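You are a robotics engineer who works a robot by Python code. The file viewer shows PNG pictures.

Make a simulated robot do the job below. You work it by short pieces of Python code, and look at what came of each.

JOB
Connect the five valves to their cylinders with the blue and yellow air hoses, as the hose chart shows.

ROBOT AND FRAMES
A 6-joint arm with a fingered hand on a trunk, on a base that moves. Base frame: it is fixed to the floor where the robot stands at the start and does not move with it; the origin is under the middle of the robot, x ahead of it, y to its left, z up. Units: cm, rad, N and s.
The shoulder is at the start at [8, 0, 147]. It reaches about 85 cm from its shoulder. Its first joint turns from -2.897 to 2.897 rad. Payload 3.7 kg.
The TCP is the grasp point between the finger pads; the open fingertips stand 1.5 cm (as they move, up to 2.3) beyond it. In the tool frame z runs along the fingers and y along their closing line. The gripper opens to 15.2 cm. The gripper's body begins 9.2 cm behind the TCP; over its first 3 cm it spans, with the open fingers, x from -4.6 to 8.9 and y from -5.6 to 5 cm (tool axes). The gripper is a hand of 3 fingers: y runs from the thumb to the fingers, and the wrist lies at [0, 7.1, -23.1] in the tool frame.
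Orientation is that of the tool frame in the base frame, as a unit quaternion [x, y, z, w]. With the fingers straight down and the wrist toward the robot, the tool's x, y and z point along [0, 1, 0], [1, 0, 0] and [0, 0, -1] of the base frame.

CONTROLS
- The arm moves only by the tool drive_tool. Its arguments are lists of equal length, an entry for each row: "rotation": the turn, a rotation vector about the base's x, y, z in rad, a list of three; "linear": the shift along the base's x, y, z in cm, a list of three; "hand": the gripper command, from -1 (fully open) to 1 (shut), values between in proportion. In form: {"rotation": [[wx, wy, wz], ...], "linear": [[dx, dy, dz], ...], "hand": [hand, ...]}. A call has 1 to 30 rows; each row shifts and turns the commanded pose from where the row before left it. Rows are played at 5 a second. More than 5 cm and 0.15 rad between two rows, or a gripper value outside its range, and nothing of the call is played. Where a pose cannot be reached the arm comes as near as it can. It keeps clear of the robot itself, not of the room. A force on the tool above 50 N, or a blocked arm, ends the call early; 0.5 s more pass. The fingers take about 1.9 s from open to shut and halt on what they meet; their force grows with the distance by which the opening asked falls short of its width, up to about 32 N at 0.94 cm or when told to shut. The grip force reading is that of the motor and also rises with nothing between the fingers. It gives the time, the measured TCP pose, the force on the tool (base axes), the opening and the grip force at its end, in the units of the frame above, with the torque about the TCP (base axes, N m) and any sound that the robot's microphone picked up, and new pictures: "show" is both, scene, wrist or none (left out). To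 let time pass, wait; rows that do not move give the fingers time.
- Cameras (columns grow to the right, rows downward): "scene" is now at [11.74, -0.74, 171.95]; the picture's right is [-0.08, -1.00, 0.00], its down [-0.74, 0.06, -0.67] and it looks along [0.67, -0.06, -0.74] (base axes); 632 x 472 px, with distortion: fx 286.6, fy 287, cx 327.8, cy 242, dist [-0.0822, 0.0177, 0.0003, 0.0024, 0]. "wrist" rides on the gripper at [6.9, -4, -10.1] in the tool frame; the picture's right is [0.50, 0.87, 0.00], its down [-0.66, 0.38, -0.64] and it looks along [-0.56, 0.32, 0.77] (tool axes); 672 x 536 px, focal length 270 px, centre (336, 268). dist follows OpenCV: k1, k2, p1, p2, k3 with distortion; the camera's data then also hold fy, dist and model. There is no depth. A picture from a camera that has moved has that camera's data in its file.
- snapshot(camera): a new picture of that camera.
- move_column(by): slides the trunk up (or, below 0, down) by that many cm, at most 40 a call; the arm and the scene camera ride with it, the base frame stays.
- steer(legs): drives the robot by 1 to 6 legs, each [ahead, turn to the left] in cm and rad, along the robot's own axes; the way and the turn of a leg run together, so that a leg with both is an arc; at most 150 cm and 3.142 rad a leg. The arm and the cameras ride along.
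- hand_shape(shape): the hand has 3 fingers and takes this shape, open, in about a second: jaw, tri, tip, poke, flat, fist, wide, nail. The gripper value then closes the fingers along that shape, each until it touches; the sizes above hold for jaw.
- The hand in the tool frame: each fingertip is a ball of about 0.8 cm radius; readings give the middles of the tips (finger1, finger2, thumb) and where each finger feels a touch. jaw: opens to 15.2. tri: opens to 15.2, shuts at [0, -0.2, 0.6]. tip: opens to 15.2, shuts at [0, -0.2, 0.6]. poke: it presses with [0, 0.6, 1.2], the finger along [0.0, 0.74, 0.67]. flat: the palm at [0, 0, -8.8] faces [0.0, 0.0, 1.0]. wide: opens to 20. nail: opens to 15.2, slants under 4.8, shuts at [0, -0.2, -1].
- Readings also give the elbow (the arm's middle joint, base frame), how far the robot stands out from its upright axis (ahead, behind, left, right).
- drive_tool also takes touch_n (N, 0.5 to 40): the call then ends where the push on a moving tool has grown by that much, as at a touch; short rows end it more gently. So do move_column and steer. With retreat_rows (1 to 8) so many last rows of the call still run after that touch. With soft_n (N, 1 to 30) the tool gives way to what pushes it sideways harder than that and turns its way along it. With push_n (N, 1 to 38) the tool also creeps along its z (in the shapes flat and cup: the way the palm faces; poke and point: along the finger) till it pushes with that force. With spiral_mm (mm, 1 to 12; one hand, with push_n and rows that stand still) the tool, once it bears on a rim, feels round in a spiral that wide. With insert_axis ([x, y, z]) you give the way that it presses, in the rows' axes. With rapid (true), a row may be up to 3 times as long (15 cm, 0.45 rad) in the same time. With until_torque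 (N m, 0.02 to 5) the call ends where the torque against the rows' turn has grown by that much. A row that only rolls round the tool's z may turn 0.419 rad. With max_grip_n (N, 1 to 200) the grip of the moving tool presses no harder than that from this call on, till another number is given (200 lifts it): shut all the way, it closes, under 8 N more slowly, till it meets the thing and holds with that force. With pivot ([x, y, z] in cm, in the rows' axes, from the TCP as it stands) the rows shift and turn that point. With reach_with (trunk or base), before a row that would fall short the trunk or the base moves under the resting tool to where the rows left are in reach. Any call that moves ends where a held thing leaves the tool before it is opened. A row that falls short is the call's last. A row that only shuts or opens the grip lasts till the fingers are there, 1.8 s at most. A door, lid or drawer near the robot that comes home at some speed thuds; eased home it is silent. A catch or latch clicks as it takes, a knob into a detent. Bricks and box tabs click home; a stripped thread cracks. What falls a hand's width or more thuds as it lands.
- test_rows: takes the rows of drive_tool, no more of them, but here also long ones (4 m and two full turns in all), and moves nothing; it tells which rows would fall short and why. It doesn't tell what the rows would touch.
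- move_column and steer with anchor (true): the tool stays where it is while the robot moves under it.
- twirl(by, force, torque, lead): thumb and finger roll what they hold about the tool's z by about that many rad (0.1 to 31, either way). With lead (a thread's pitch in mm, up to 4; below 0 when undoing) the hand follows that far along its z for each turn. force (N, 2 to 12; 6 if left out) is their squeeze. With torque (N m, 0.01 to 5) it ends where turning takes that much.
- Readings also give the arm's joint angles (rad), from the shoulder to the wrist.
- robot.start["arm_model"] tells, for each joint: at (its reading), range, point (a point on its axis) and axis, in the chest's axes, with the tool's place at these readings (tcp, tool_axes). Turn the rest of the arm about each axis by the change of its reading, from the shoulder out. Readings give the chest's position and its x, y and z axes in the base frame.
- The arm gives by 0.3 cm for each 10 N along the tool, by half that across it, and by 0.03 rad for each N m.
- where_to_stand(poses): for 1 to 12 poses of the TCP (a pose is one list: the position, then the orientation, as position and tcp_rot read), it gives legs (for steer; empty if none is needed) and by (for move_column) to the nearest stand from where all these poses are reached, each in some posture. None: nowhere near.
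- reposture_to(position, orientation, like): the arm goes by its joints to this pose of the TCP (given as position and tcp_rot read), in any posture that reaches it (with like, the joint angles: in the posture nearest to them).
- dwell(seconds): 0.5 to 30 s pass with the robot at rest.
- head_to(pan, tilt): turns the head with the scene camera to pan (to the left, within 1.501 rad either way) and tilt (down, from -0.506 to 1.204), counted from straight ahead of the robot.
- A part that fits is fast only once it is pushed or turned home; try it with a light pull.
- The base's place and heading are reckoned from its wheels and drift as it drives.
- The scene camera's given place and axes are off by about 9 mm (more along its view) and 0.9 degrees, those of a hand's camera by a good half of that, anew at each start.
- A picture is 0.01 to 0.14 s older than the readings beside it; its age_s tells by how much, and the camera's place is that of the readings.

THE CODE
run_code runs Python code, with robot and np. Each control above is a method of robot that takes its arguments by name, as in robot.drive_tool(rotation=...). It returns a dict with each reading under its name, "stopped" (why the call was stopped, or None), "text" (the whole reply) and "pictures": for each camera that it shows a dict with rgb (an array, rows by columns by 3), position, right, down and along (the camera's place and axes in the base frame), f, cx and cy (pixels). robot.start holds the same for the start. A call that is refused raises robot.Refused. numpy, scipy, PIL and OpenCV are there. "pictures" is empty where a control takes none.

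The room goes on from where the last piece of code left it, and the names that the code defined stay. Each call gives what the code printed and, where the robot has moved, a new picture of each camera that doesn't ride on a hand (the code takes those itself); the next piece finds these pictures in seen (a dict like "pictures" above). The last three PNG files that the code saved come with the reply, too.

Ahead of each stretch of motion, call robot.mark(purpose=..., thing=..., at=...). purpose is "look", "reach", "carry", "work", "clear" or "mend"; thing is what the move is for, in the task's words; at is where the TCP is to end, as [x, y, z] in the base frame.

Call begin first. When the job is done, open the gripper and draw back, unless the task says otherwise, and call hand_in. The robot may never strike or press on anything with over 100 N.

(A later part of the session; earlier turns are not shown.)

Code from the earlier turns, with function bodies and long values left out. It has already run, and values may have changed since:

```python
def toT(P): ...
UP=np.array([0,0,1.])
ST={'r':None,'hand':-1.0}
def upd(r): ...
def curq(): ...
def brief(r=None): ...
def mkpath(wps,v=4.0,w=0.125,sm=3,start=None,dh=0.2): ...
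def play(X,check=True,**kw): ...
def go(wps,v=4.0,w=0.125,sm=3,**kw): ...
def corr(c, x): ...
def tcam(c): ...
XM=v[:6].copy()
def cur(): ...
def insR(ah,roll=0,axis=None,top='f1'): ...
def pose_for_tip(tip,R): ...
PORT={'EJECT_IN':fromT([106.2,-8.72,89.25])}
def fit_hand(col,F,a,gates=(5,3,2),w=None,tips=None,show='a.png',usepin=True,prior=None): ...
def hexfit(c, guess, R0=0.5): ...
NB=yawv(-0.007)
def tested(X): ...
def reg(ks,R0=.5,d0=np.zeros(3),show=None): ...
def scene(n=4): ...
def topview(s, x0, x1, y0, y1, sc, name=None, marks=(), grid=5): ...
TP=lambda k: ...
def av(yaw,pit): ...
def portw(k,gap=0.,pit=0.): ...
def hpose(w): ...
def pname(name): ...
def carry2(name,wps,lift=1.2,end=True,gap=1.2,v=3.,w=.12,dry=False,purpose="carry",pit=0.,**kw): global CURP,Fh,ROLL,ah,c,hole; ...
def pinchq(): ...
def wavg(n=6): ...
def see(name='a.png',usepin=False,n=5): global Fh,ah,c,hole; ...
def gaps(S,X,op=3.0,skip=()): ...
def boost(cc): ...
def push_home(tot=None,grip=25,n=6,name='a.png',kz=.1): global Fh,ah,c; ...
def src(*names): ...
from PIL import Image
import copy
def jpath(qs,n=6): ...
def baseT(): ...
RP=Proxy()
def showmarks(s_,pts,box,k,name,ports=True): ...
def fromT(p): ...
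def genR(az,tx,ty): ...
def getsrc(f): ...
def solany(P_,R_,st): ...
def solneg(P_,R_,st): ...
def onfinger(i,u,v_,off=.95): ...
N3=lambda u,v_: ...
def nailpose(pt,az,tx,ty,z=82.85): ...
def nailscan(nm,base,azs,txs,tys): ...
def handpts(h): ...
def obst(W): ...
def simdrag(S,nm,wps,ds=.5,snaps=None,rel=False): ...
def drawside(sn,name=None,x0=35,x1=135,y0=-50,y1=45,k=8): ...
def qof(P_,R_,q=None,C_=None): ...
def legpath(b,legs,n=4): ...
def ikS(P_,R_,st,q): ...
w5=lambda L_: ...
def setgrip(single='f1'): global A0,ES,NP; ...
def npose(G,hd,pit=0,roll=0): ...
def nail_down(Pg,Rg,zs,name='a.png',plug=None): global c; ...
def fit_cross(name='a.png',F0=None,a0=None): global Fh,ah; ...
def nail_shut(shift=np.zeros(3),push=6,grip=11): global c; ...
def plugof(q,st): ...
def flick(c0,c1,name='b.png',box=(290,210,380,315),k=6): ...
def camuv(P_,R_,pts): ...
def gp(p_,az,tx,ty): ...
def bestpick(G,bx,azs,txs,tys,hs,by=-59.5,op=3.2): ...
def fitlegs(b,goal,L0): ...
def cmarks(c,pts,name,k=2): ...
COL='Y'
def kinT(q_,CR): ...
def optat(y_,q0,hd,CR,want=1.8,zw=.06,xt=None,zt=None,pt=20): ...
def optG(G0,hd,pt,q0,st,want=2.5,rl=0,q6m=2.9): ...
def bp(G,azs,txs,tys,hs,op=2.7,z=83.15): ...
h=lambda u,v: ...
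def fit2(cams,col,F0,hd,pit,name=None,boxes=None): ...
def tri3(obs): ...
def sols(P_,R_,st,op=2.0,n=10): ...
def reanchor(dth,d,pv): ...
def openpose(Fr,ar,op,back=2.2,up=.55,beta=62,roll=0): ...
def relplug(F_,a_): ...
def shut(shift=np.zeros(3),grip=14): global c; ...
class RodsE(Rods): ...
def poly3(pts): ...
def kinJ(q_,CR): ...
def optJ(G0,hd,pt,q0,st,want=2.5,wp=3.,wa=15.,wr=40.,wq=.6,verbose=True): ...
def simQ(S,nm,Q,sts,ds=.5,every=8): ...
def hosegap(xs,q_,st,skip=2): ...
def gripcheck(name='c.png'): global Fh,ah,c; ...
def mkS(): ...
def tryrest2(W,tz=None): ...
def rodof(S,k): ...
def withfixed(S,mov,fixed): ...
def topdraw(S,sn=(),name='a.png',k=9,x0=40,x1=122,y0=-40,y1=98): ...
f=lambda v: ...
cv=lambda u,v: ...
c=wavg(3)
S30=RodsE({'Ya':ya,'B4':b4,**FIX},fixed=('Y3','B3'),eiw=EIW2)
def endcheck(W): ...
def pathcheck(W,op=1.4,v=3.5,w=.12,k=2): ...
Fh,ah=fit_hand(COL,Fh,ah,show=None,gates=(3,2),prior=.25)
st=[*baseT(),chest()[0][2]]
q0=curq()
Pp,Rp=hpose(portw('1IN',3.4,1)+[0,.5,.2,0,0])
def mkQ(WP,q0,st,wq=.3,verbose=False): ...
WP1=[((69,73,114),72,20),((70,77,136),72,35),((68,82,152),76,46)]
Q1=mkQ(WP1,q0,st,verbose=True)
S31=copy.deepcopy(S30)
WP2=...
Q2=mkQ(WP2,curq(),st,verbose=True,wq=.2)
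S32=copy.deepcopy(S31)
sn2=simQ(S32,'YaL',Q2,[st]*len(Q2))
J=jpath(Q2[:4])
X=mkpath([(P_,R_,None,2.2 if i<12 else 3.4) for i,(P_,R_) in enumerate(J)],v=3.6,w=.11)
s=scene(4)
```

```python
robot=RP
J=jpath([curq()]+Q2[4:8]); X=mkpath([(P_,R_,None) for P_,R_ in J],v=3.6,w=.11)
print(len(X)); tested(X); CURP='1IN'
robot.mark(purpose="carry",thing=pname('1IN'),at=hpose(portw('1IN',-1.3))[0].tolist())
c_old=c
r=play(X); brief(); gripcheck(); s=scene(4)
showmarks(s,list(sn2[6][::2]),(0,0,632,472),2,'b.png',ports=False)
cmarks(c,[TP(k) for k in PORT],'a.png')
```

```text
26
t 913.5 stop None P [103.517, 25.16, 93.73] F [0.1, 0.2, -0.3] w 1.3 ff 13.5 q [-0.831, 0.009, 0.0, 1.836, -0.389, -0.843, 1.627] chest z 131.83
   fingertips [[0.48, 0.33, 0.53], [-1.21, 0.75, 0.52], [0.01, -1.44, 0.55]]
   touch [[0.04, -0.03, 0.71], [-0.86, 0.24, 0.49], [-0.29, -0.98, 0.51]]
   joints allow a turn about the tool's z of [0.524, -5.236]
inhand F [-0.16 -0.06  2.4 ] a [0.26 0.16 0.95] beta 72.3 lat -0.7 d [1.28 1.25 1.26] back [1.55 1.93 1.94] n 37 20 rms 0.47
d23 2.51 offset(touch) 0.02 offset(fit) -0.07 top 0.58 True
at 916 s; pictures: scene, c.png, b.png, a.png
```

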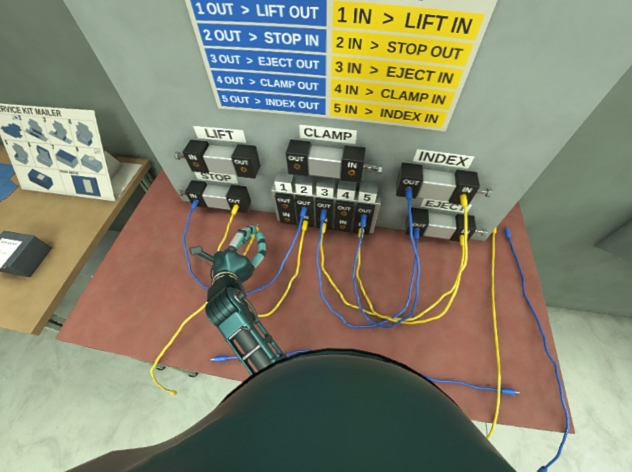

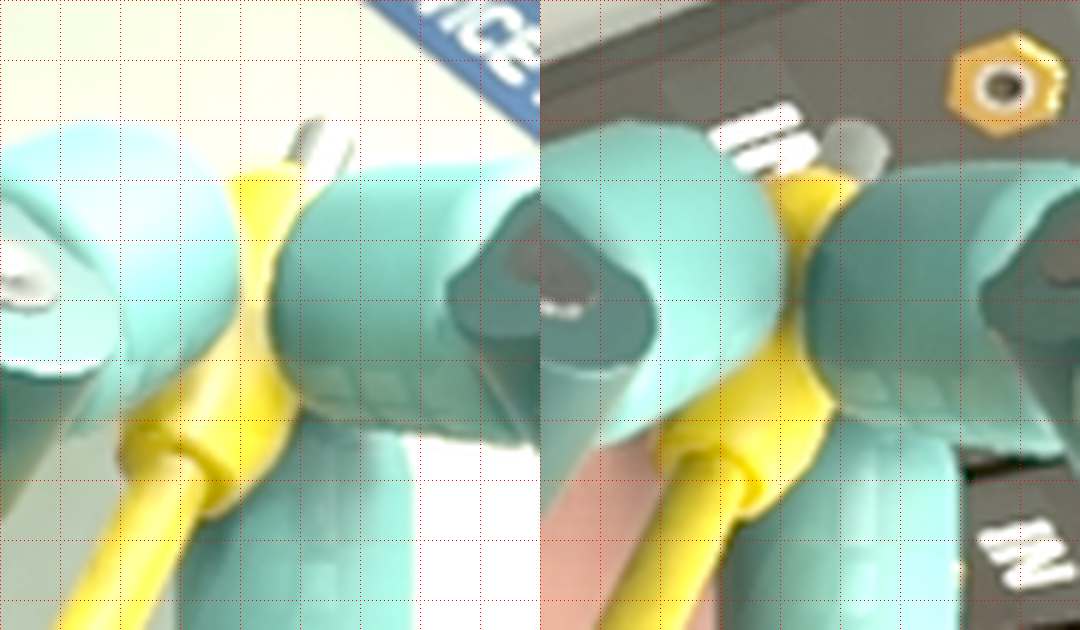

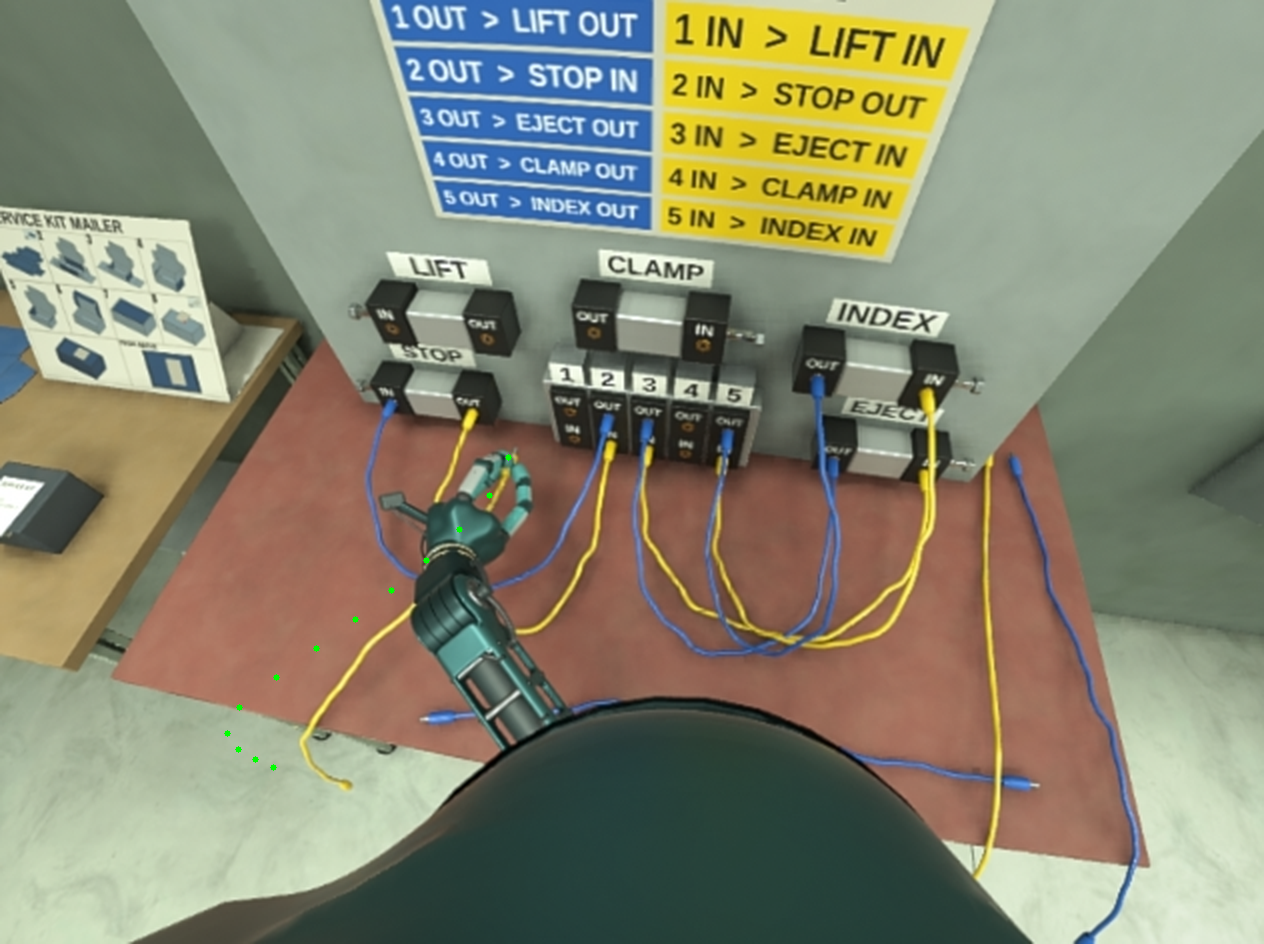

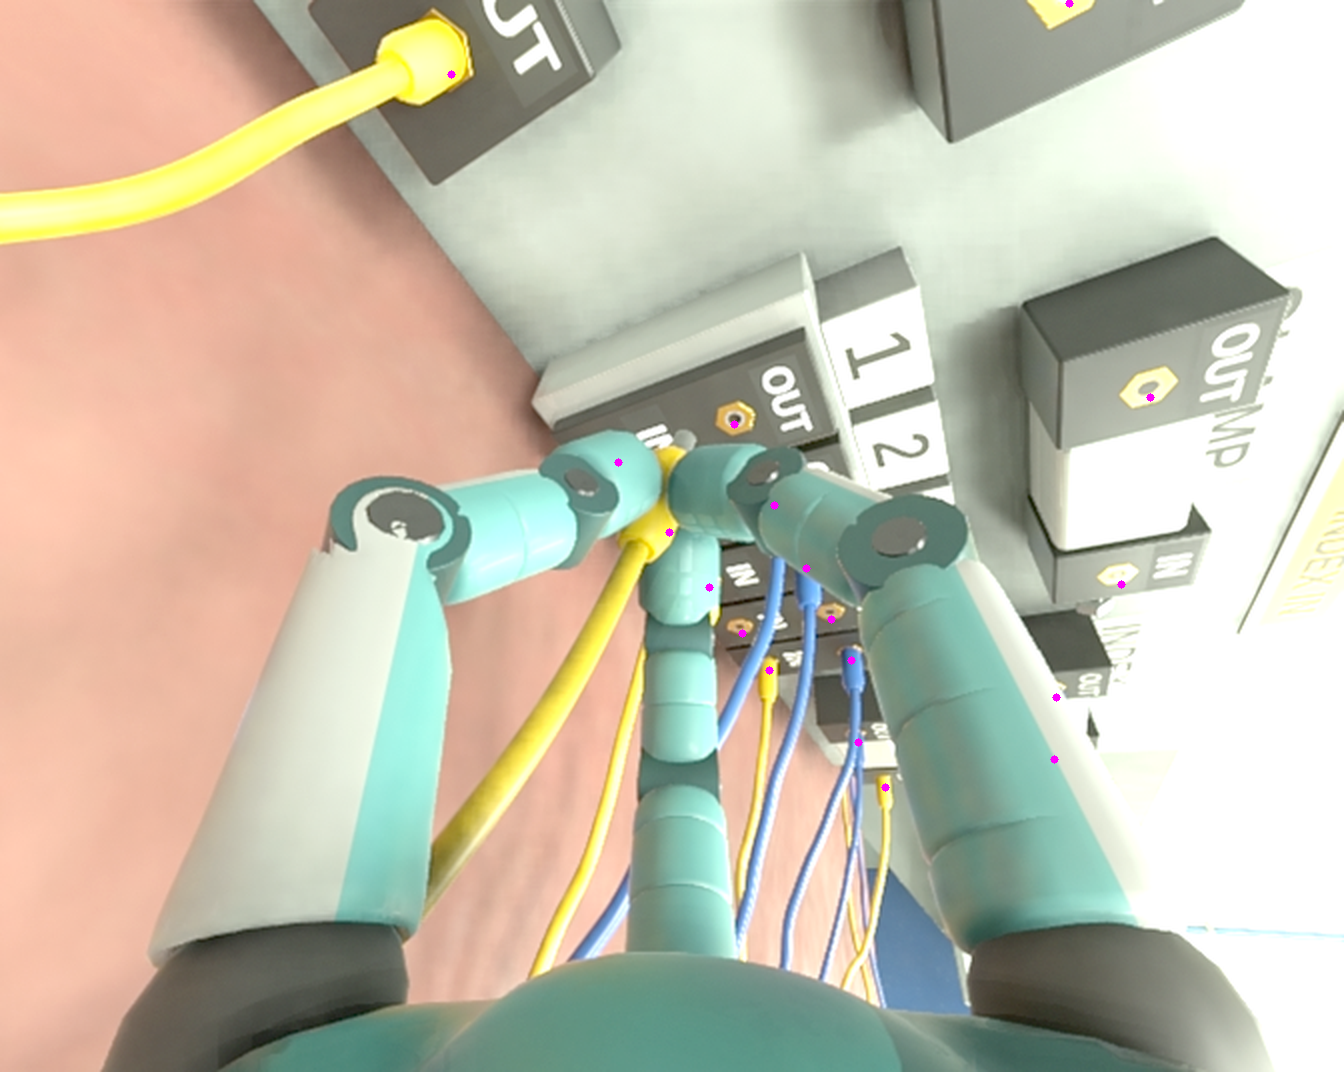

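```python
robot=RP
d=reg(['1OUT','CLAMP_OUT','CLAMP_IN','4OUT','4IN'],R0=.8,show='a.png')
print(toT(d), [toT(hexfit(c,PORT[k]+d,.3)-PORT[k]).round(2) for k in ['1OUT','CLAMP_OUT','CLAMP_IN','4OUT','4IN']])
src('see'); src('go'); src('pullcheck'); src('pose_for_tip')
```

```text
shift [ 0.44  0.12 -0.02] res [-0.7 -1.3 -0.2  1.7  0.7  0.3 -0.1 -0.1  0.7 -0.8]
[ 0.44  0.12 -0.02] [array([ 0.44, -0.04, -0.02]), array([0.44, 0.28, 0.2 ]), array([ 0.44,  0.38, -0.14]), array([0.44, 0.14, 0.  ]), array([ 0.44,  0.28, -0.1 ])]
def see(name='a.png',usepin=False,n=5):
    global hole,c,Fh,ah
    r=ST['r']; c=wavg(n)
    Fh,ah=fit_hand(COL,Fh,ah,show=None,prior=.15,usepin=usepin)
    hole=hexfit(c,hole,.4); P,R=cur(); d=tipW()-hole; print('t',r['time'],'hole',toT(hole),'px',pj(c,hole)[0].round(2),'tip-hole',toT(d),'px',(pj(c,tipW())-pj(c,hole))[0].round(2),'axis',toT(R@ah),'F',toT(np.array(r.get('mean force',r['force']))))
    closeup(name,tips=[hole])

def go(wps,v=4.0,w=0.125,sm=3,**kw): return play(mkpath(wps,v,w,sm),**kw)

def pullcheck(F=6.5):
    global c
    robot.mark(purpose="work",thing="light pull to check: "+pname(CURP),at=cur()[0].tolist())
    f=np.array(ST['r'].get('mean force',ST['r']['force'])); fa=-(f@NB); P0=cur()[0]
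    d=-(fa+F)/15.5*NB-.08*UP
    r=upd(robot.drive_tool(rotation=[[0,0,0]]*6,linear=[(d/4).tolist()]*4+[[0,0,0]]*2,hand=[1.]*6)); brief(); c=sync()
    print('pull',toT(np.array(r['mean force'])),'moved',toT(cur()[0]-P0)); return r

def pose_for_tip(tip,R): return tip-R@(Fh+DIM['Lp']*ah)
at 916 s; pictures: a.png
```

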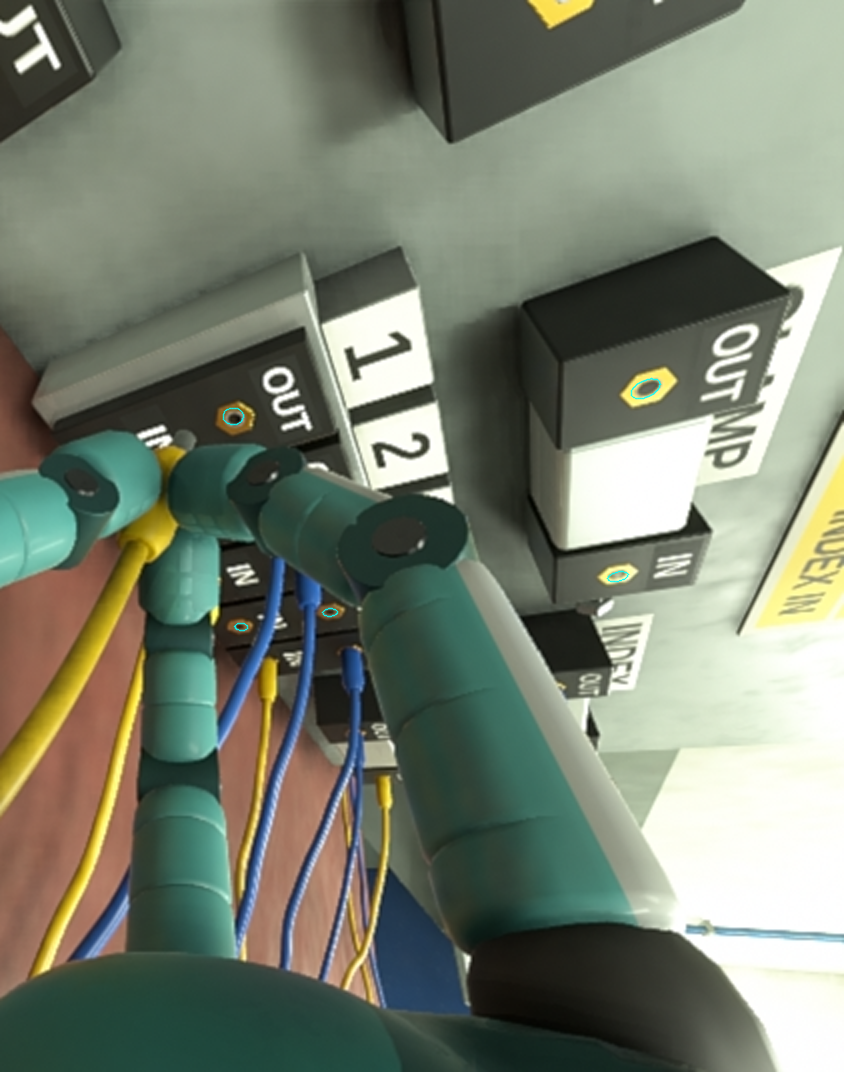

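```python
robot=RP
reanchor(0,(-.44,-.1),baseT()[:2]); c=wavg(2)
carry2('1IN',[portw('1IN',3.6,1)+[0,1.0,.8,0,0]],lift=0,v=2.2,gap=1.9)
s=scene(3); Image.fromarray(s['rgb']).crop((130,150,400,420)).resize((1080,1080),Image.LANCZOS).save('b.png'); Image.fromarray(c['rgb']).resize((1008,804),Image.LANCZOS).save('c.png')
```

```text
base [44.54 21.61  2.33]
t 919.4 stop None P [107.89, 17.945, 86.82] F [-0.1, -0.1, -1.1] w 1.24 ff 9.6 q [-0.429, 0.026, 0.0, 1.656, 0.34, -0.728, 0.972] chest z 131.83
   fingertips [[0.3, 0.21, 0.25], [-1.21, 0.75, 0.52], [-0.09, -1.4, 0.58]]
   touch [[-0.1, -0.12, 0.5], [-0.99, 0.23, 0.62], [-0.3, -0.93, 0.47]]
   joints allow a turn about the tool's z of [0.524, -4.887]
inhand F [-0.27 -0.08  2.51] a [0.3  0.18 0.94] beta 69.3 lat -0.3 d [1.4  1.24 1.25] back [1.89 2.   1.99] n 38 23 rms 0.33
hole [106.42  41.85  85.71] tip-hole [-1.97  0.18  0.17] axis [1.   0.   0.05]
d23 2.42 offset(touch) -0.01 offset(fit) -0.27 top 0.37 True
at 921 s; pictures: scene, a.png, b.png, c.png
```

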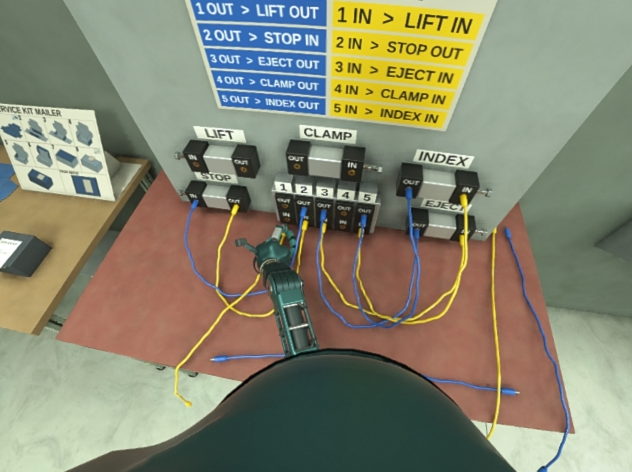

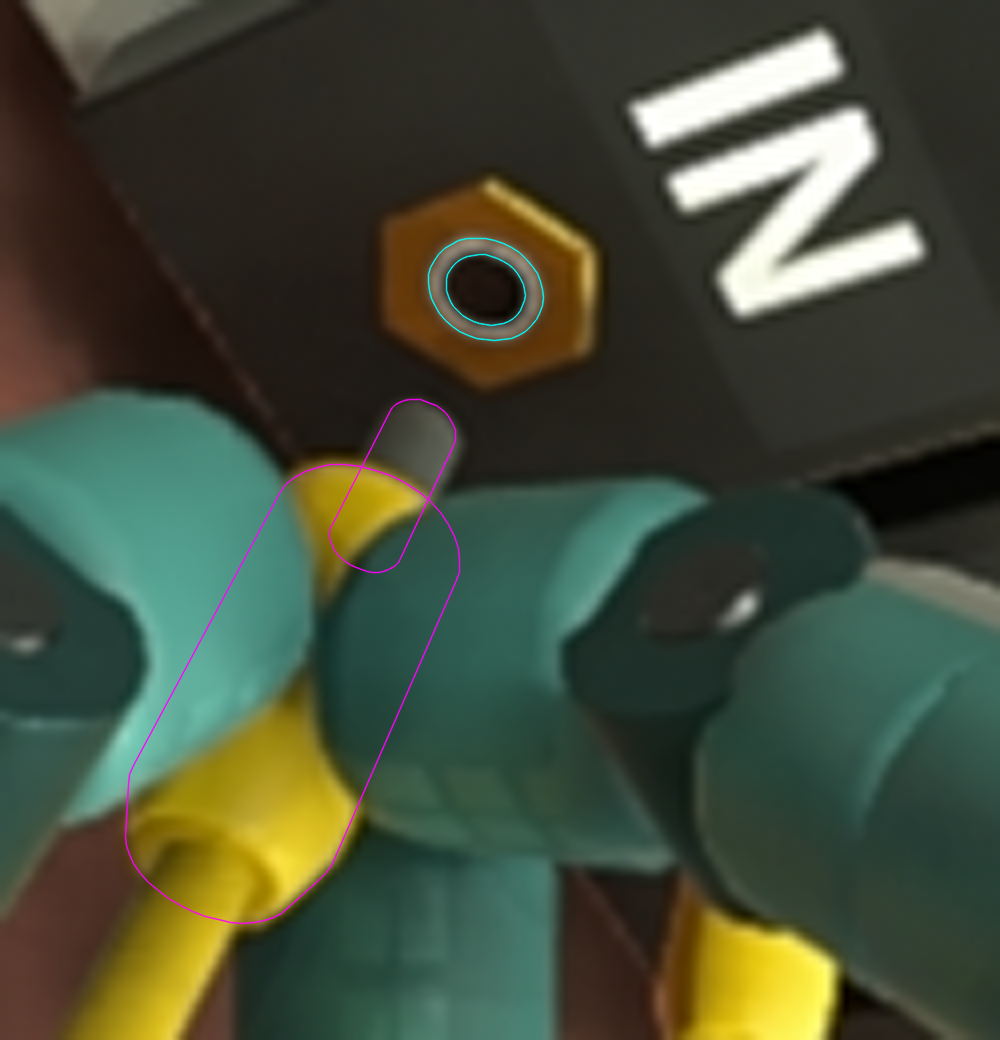

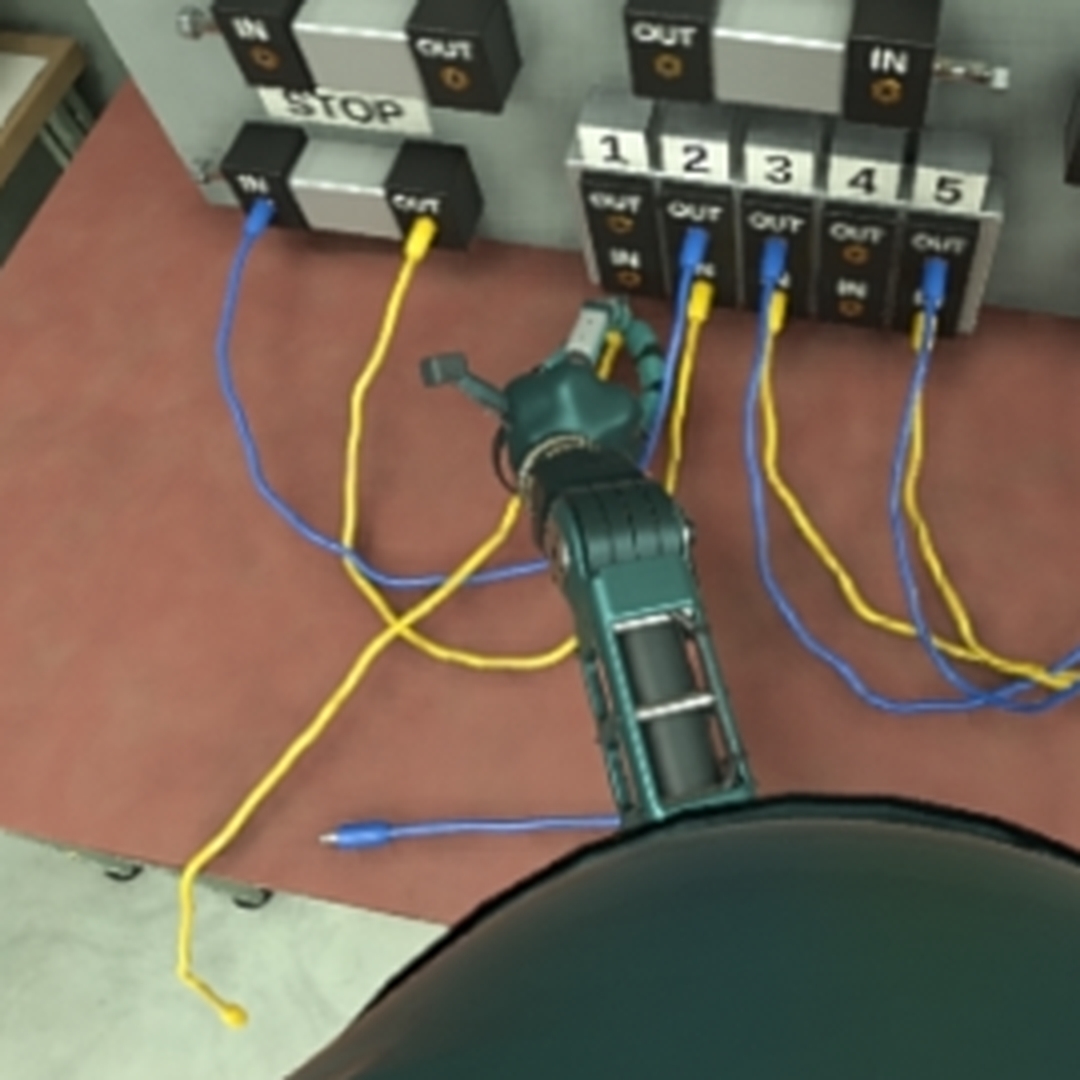

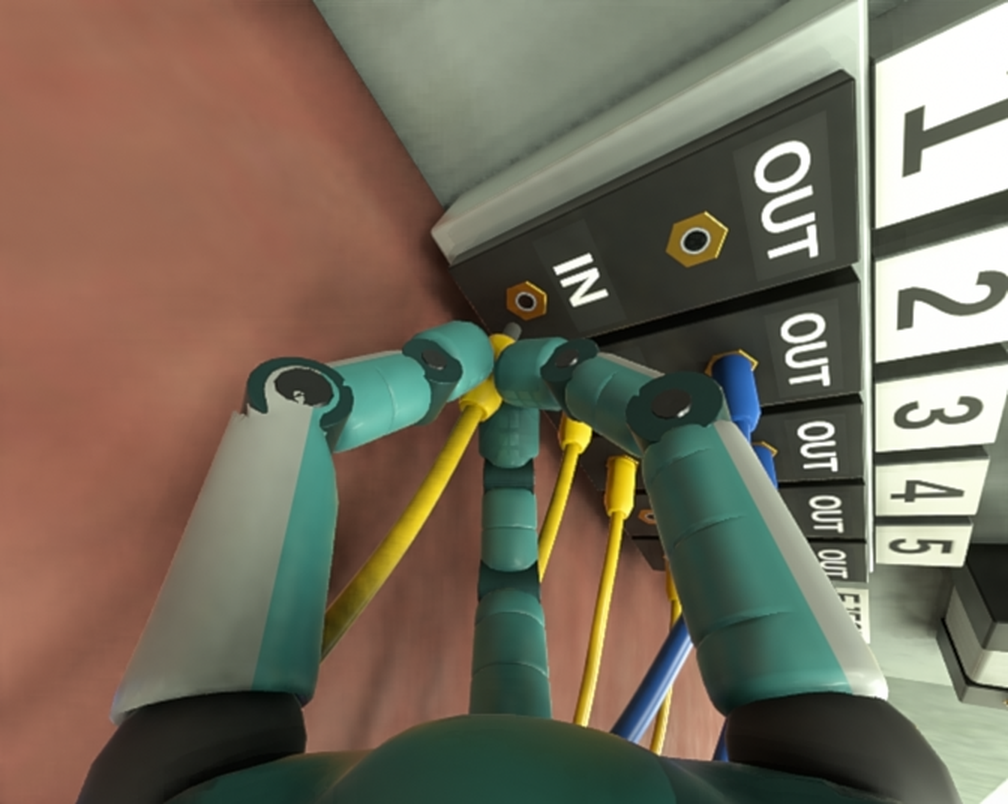

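```python
robot=RP
c_old=c; c=wavg(2); flick(c_old,c,'c.png',box=(290,195,380,300))
Fh,ah=fit_hand(COL,Fh,ah,show=None,gates=(3,2),prior=.25)
for dx in (-.6,-.3,0,.3):
    print(dx,[toT(hexfit(c,PORT[k]+dx*NB,.7)-PORT[k]).round(2) for k in ('1IN','1OUT')], [toT(hexfit(c,PORT[k]+dx*NB,.7)-PORT[k]).round(2) for k in ()])
print(toT(c['position']))
print(c.get('age_s'),ST['r']['time'])
```

```text
inhand F [-0.27 -0.06  2.51] a [0.31 0.19 0.93] beta 68.6 lat -0.8 d [1.4  1.25 1.24] back [1.87 1.98 2.  ] n 37 24 rms 0.33
-0.6 [array([-0.6 ,  0.08,  0.06]), array([-0.6 ,  0.08,  0.02])] []
-0.3 [array([-0.3 , -0.06, -0.1 ]), array([-0.3 , -0.08, -0.02])] []
0 [array([-0.  , -0.2 , -0.28]), array([-0.  , -0.22, -0.04])] []
0.3 [array([ 0.3 , -0.34, -0.44]), array([ 0.3 , -0.36, -0.08])] []
[92.79 48.47 93.33]
0.05 919.4
at 921 s; pictures: c.png
```

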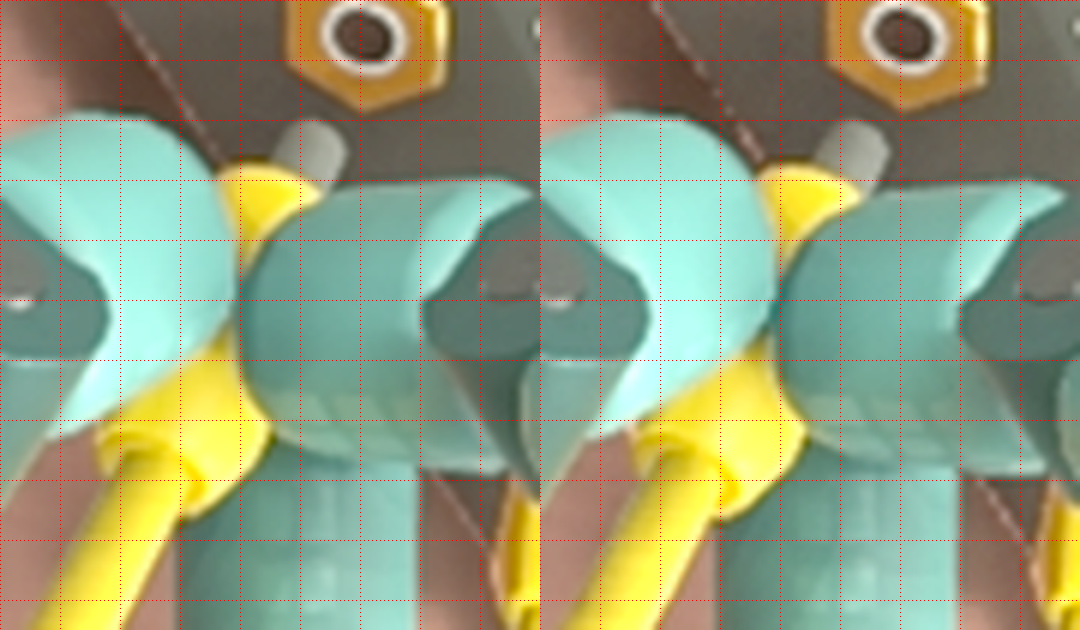

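```python
robot=RP
hole=hexfit(c,PORT['1IN']-.47*NB,.3); print(toT(hole))
g=.25; Ri=insR(ah,0.,fromT(av(-.4,0))); cam=corr(tcam(ST['w']),XM); v_=Ri@(Fh+1.3*ah-cam['position']); v_/=v_@NB
c_old=c
r=go([(pose_for_tip(hole-g*NB+.03*UP,Ri),Ri,None)],v=.8,sm=1); brief(); see('a.png',n=2); pinchq(); flick(c_old,c,'c.png',box=(290,195,380,300))
```

```text
[105.95  42.07  85.99]
t 922.2 stop None P [109.141, 17.771, 87.29] F [0.3, -0.1, 0.5] w 1.25 ff 9.8 q [-0.405, 0.077, 0.0, 1.655, 0.353, -0.826, 0.993] chest z 131.82
   fingertips [[0.3, 0.21, 0.25], [-1.21, 0.75, 0.52], [0.07, -1.53, 0.51]]
   touch [[-0.16, -0.05, 0.54], [-1.0, 0.16, 0.53], [-0.34, -1.05, 0.63]]
   joints allow a turn about the tool's z of [0.698, -4.887]
inhand F [-0.2  -0.1   2.38] a [0.3  0.2  0.93] beta 69.1 lat -1.5 d [1.32 1.32 1.34] back [1.78 1.86 1.95] n 32 0 rms 0.22
t 922.2 hole [105.95  42.15  86.13] px [344.06 212.97] tip-hole [-0.39 -0.04  0.06] px [-0.94  4.65] axis [ 1.   -0.02 -0.  ] F [ 0.31 -0.03  0.5 ]
d23 2.61 offset(touch) -0.13 offset(fit) -0.24 top 0.37 True
at 922 s; pictures: scene, a.png, c.png
```

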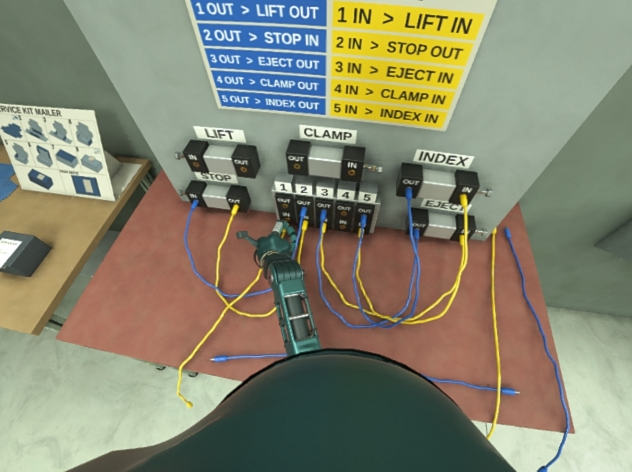

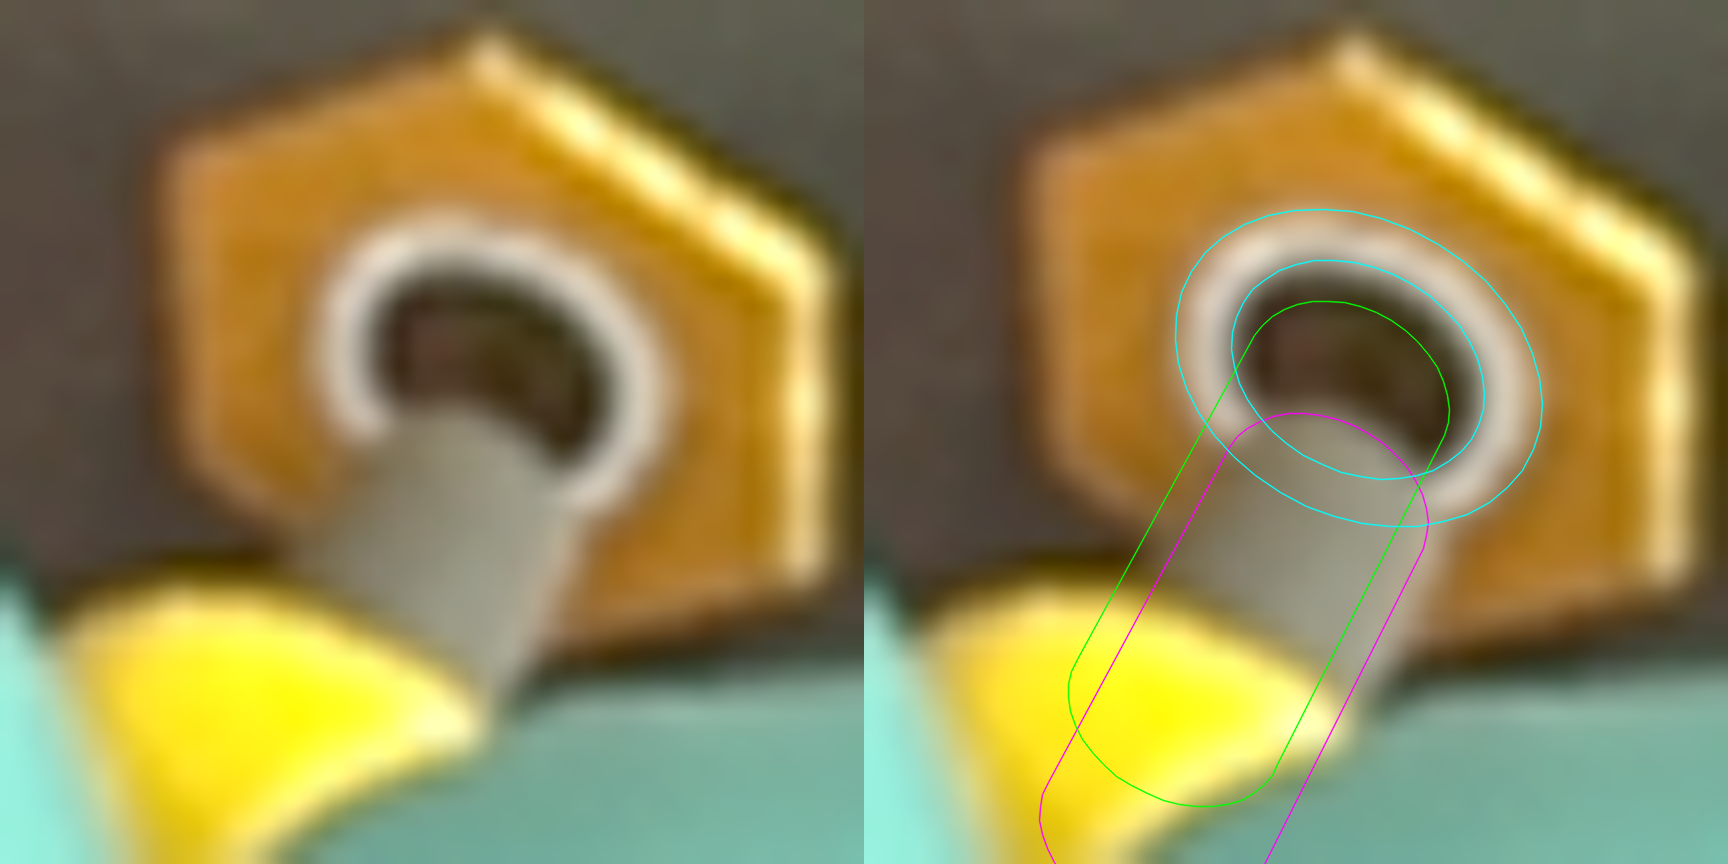

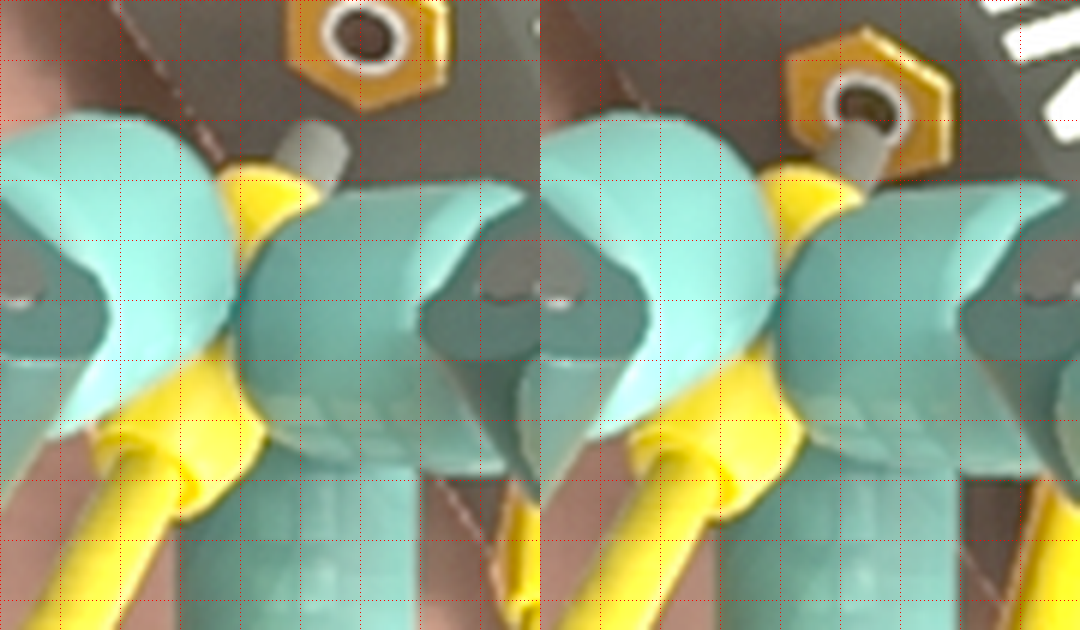

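```python
robot=RP
robot.mark(purpose="work",thing="insert: "+pname(CURP),at=(cur()[0]+1.6*NB).tolist())
c_old=c
e=fromT([0,.03,-.08]); lin=[(e+.06*NB).tolist()]+[(.25*NB).tolist()]*3
r=upd(robot.drive_tool(rotation=[[0,0,0]]*4,linear=lin,hand=[1.]*4)); brief(); see('a.png',n=2); pinchq(); flick(c_old,c,'c.png',box=(290,195,380,300))
```

```text
t 923.7 stop None P [109.842, 17.555, 87.06] F [-3.31, 1.58, 0.6] w 1.21 ff 13.9 q [-0.396, 0.098, 0.0, 1.623, 0.367, -0.82, 0.976] chest z 131.93
   fingertips [[0.15, 0.07, 0.14], [-1.08, 0.69, 0.5], [0.07, -1.53, 0.51]]
   touch [[-0.17, -0.12, 0.73], [-0.94, 0.07, 0.6], [-0.45, -1.13, 0.59]]
   joints allow a turn about the tool's z of [0.698, -4.887]
inhand F [-0.24 -0.17  2.28] a [0.3  0.21 0.93] beta 68.8 lat -1.8 d [1.2  1.28 1.3 ] back [1.83 1.73 1.84] n 28 0 rms 0.18
t 923.7 hole [105.95  42.11  86.09] px [341.72 221.86] tip-hole [ 0.21  0.08 -0.02] px [ 0.15 -3.42] axis [ 1.   -0.02  0.  ] F [-3.58  0.78  0.6 ]
d23 2.5 offset(touch) -0.24 offset(fit) -0.31 top 0.17 True
at 924 s; pictures: scene, a.png, c.png
```

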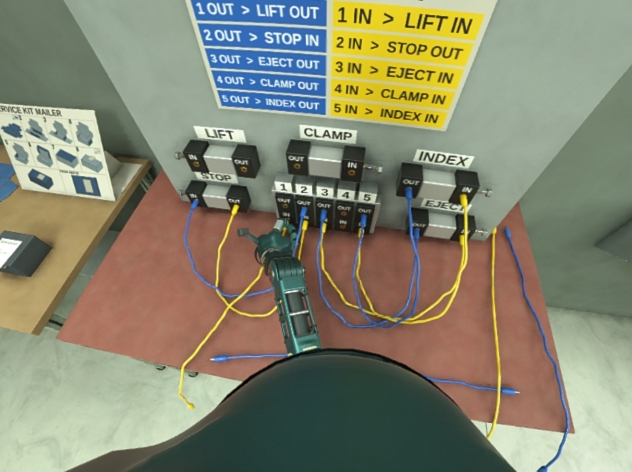

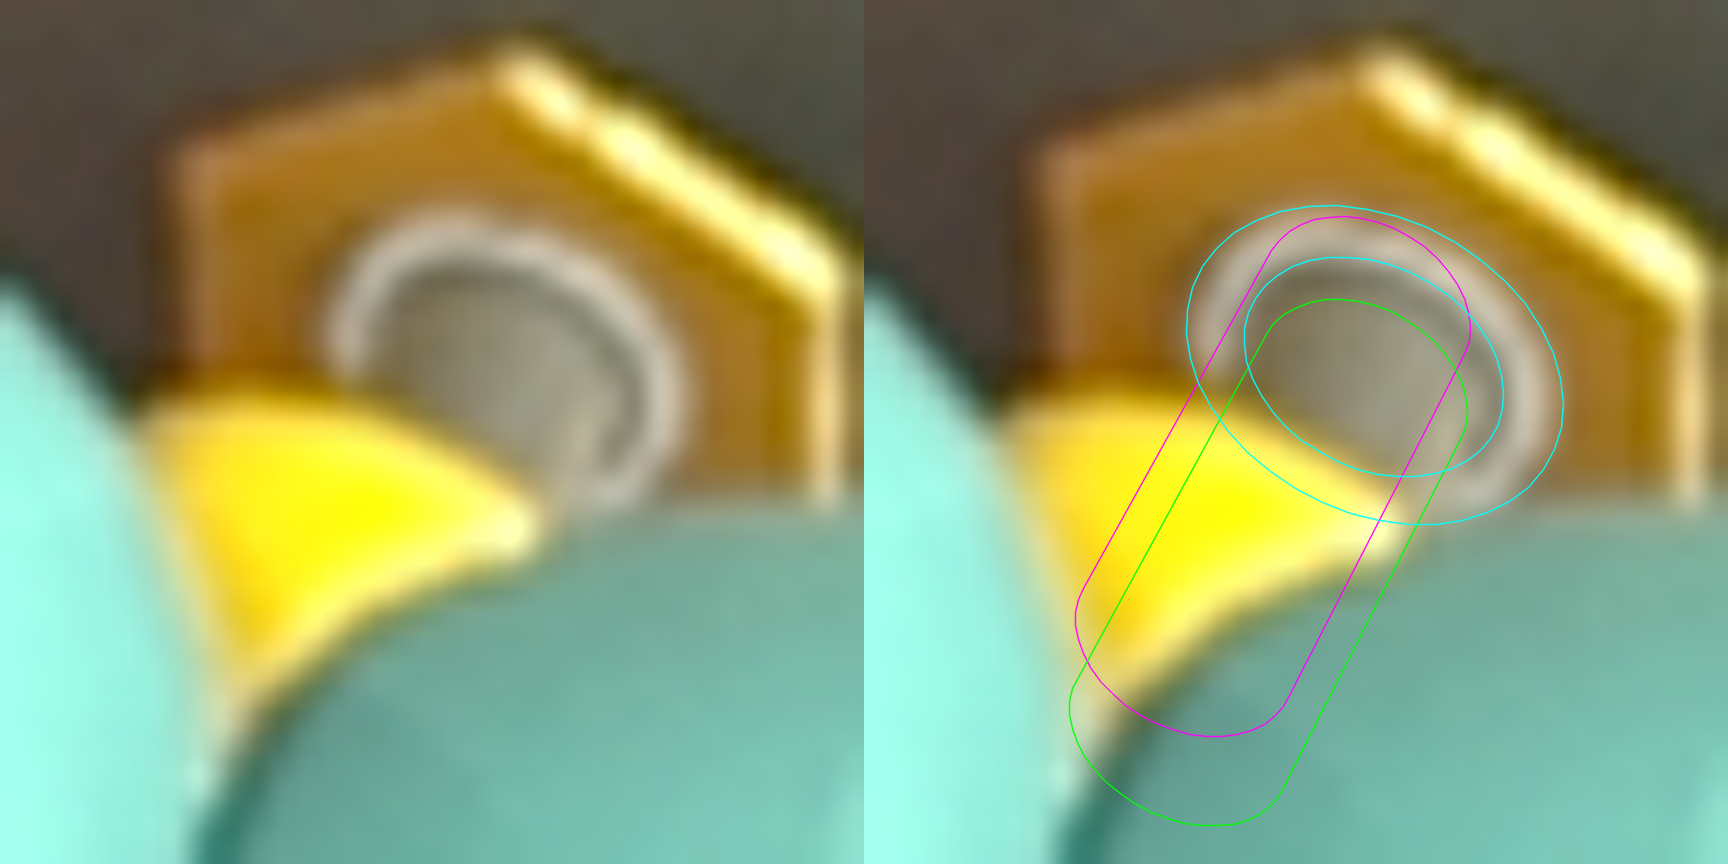

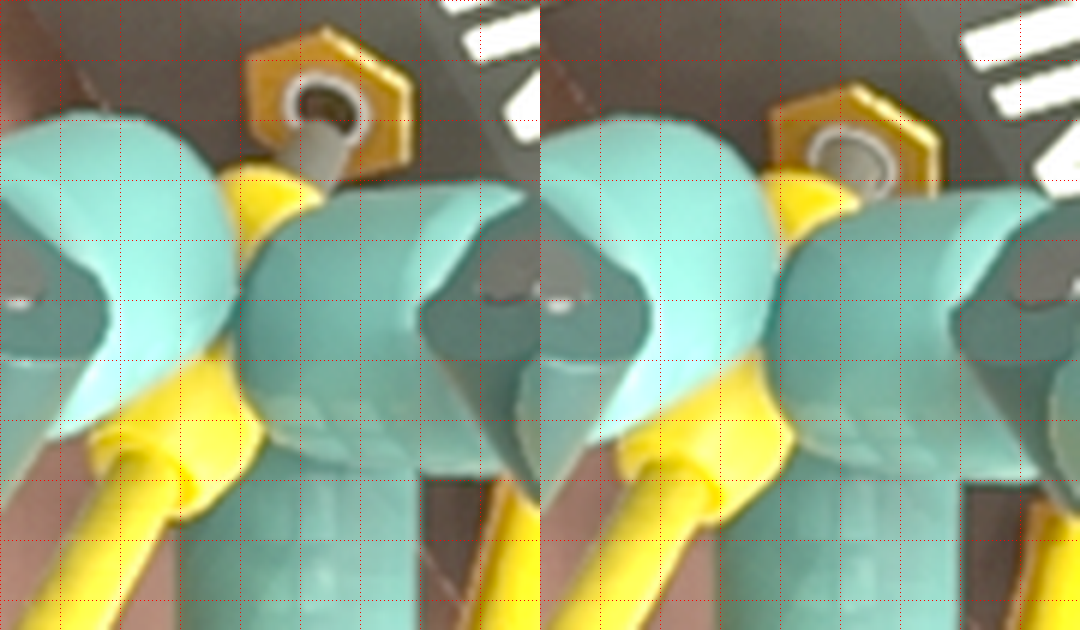

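```python
robot=RP
c_old=c
push_home(tot=1.9,grip=22,kz=.04); pinchq(); flick(c_old,c,'c.png',box=(290,195,380,300))
```

```text
travel 1.9
t 926.4 stop stopped in row 9: the held thing left the tool; the commanded pose is now the measured one P [111.303, 17.281, 86.96] F [-5.51, 2.77, 0.7] w 0.0 ff 11.3 q [-0.379, 0.141, 0.0, 1.567, 0.384, -0.82, 0.956] chest z 131.86
   mean force [-7.58, 0.28, 0.64]
   fingertips [[0.58, 0.27, 0.67], [-0.8, 0.37, 0.77], [-0.03, -1.02, 0.7]]
   touch [None, [-0.33, 0.55, 1.35], None]
   joints allow a turn about the tool's z of [0.698, -4.712]
   stopped in row 9 the held thing left the tool; the commanded pose is now the measured one
inhand F [-0.93 -0.61  1.96] a [0.34 0.22 0.91] beta 66.2 lat -1.0 d [2.12 1.3  1.3 ] back [0.47 0.83 0.93] n 0 0 rms None
tip-hole [ 1.09  0.1  -0.81] axis [ 1.   -0.01  0.04] F [-7.44 -1.46  0.64] HEARD None
NO SNAP
d23 1.59 offset(touch) None offset(fit) -1.03 top 0.64 False
at 927 s; pictures: scene, a.png, c.png
```

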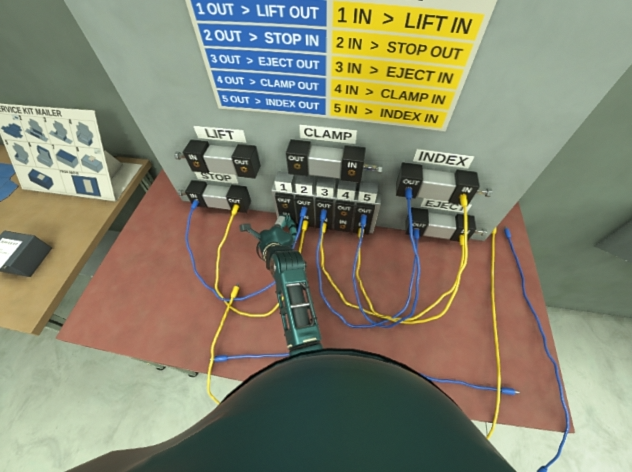

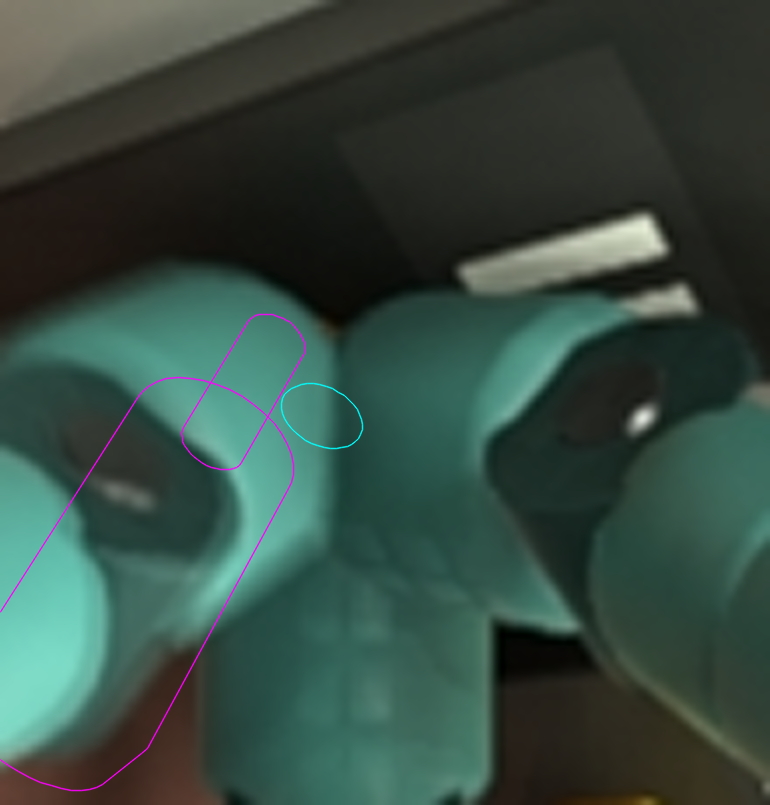

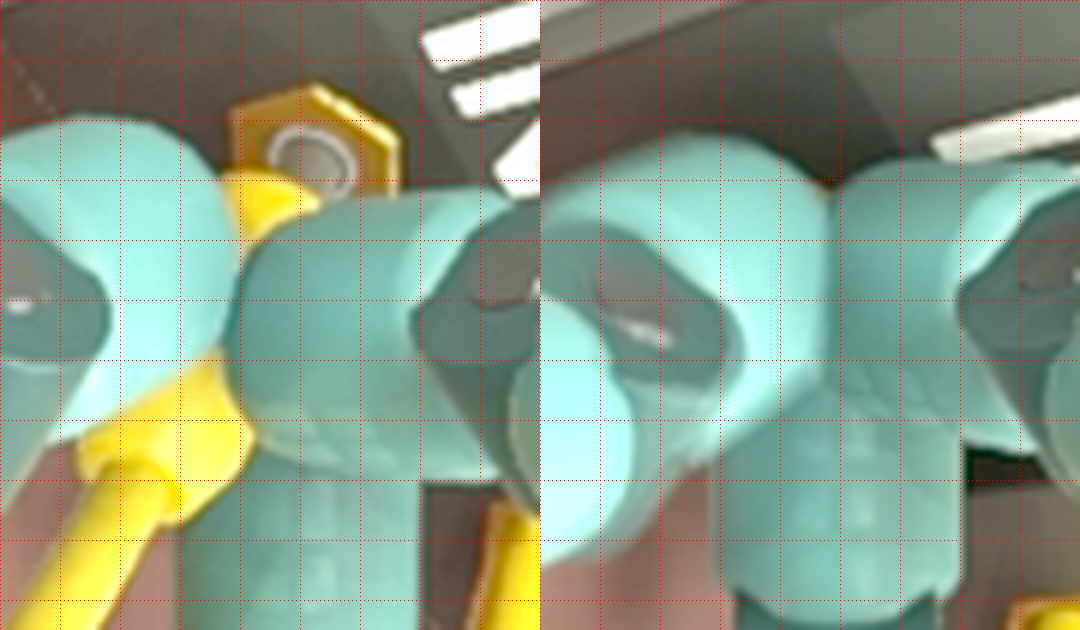

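```python
robot=RP
s=scene(8)
Image.fromarray(s['rgb']).crop((170,230,320,430)).resize((900,1200),Image.LANCZOS).save('b.png')
topview(s,50,110,25,80,22,'a.png')
c=wavg(3); Image.fromarray(boost(c)['rgb']).resize((1008,804),Image.LANCZOS).save('c.png')
```

```text
at 928 s; pictures: b.png, a.png, c.png
```

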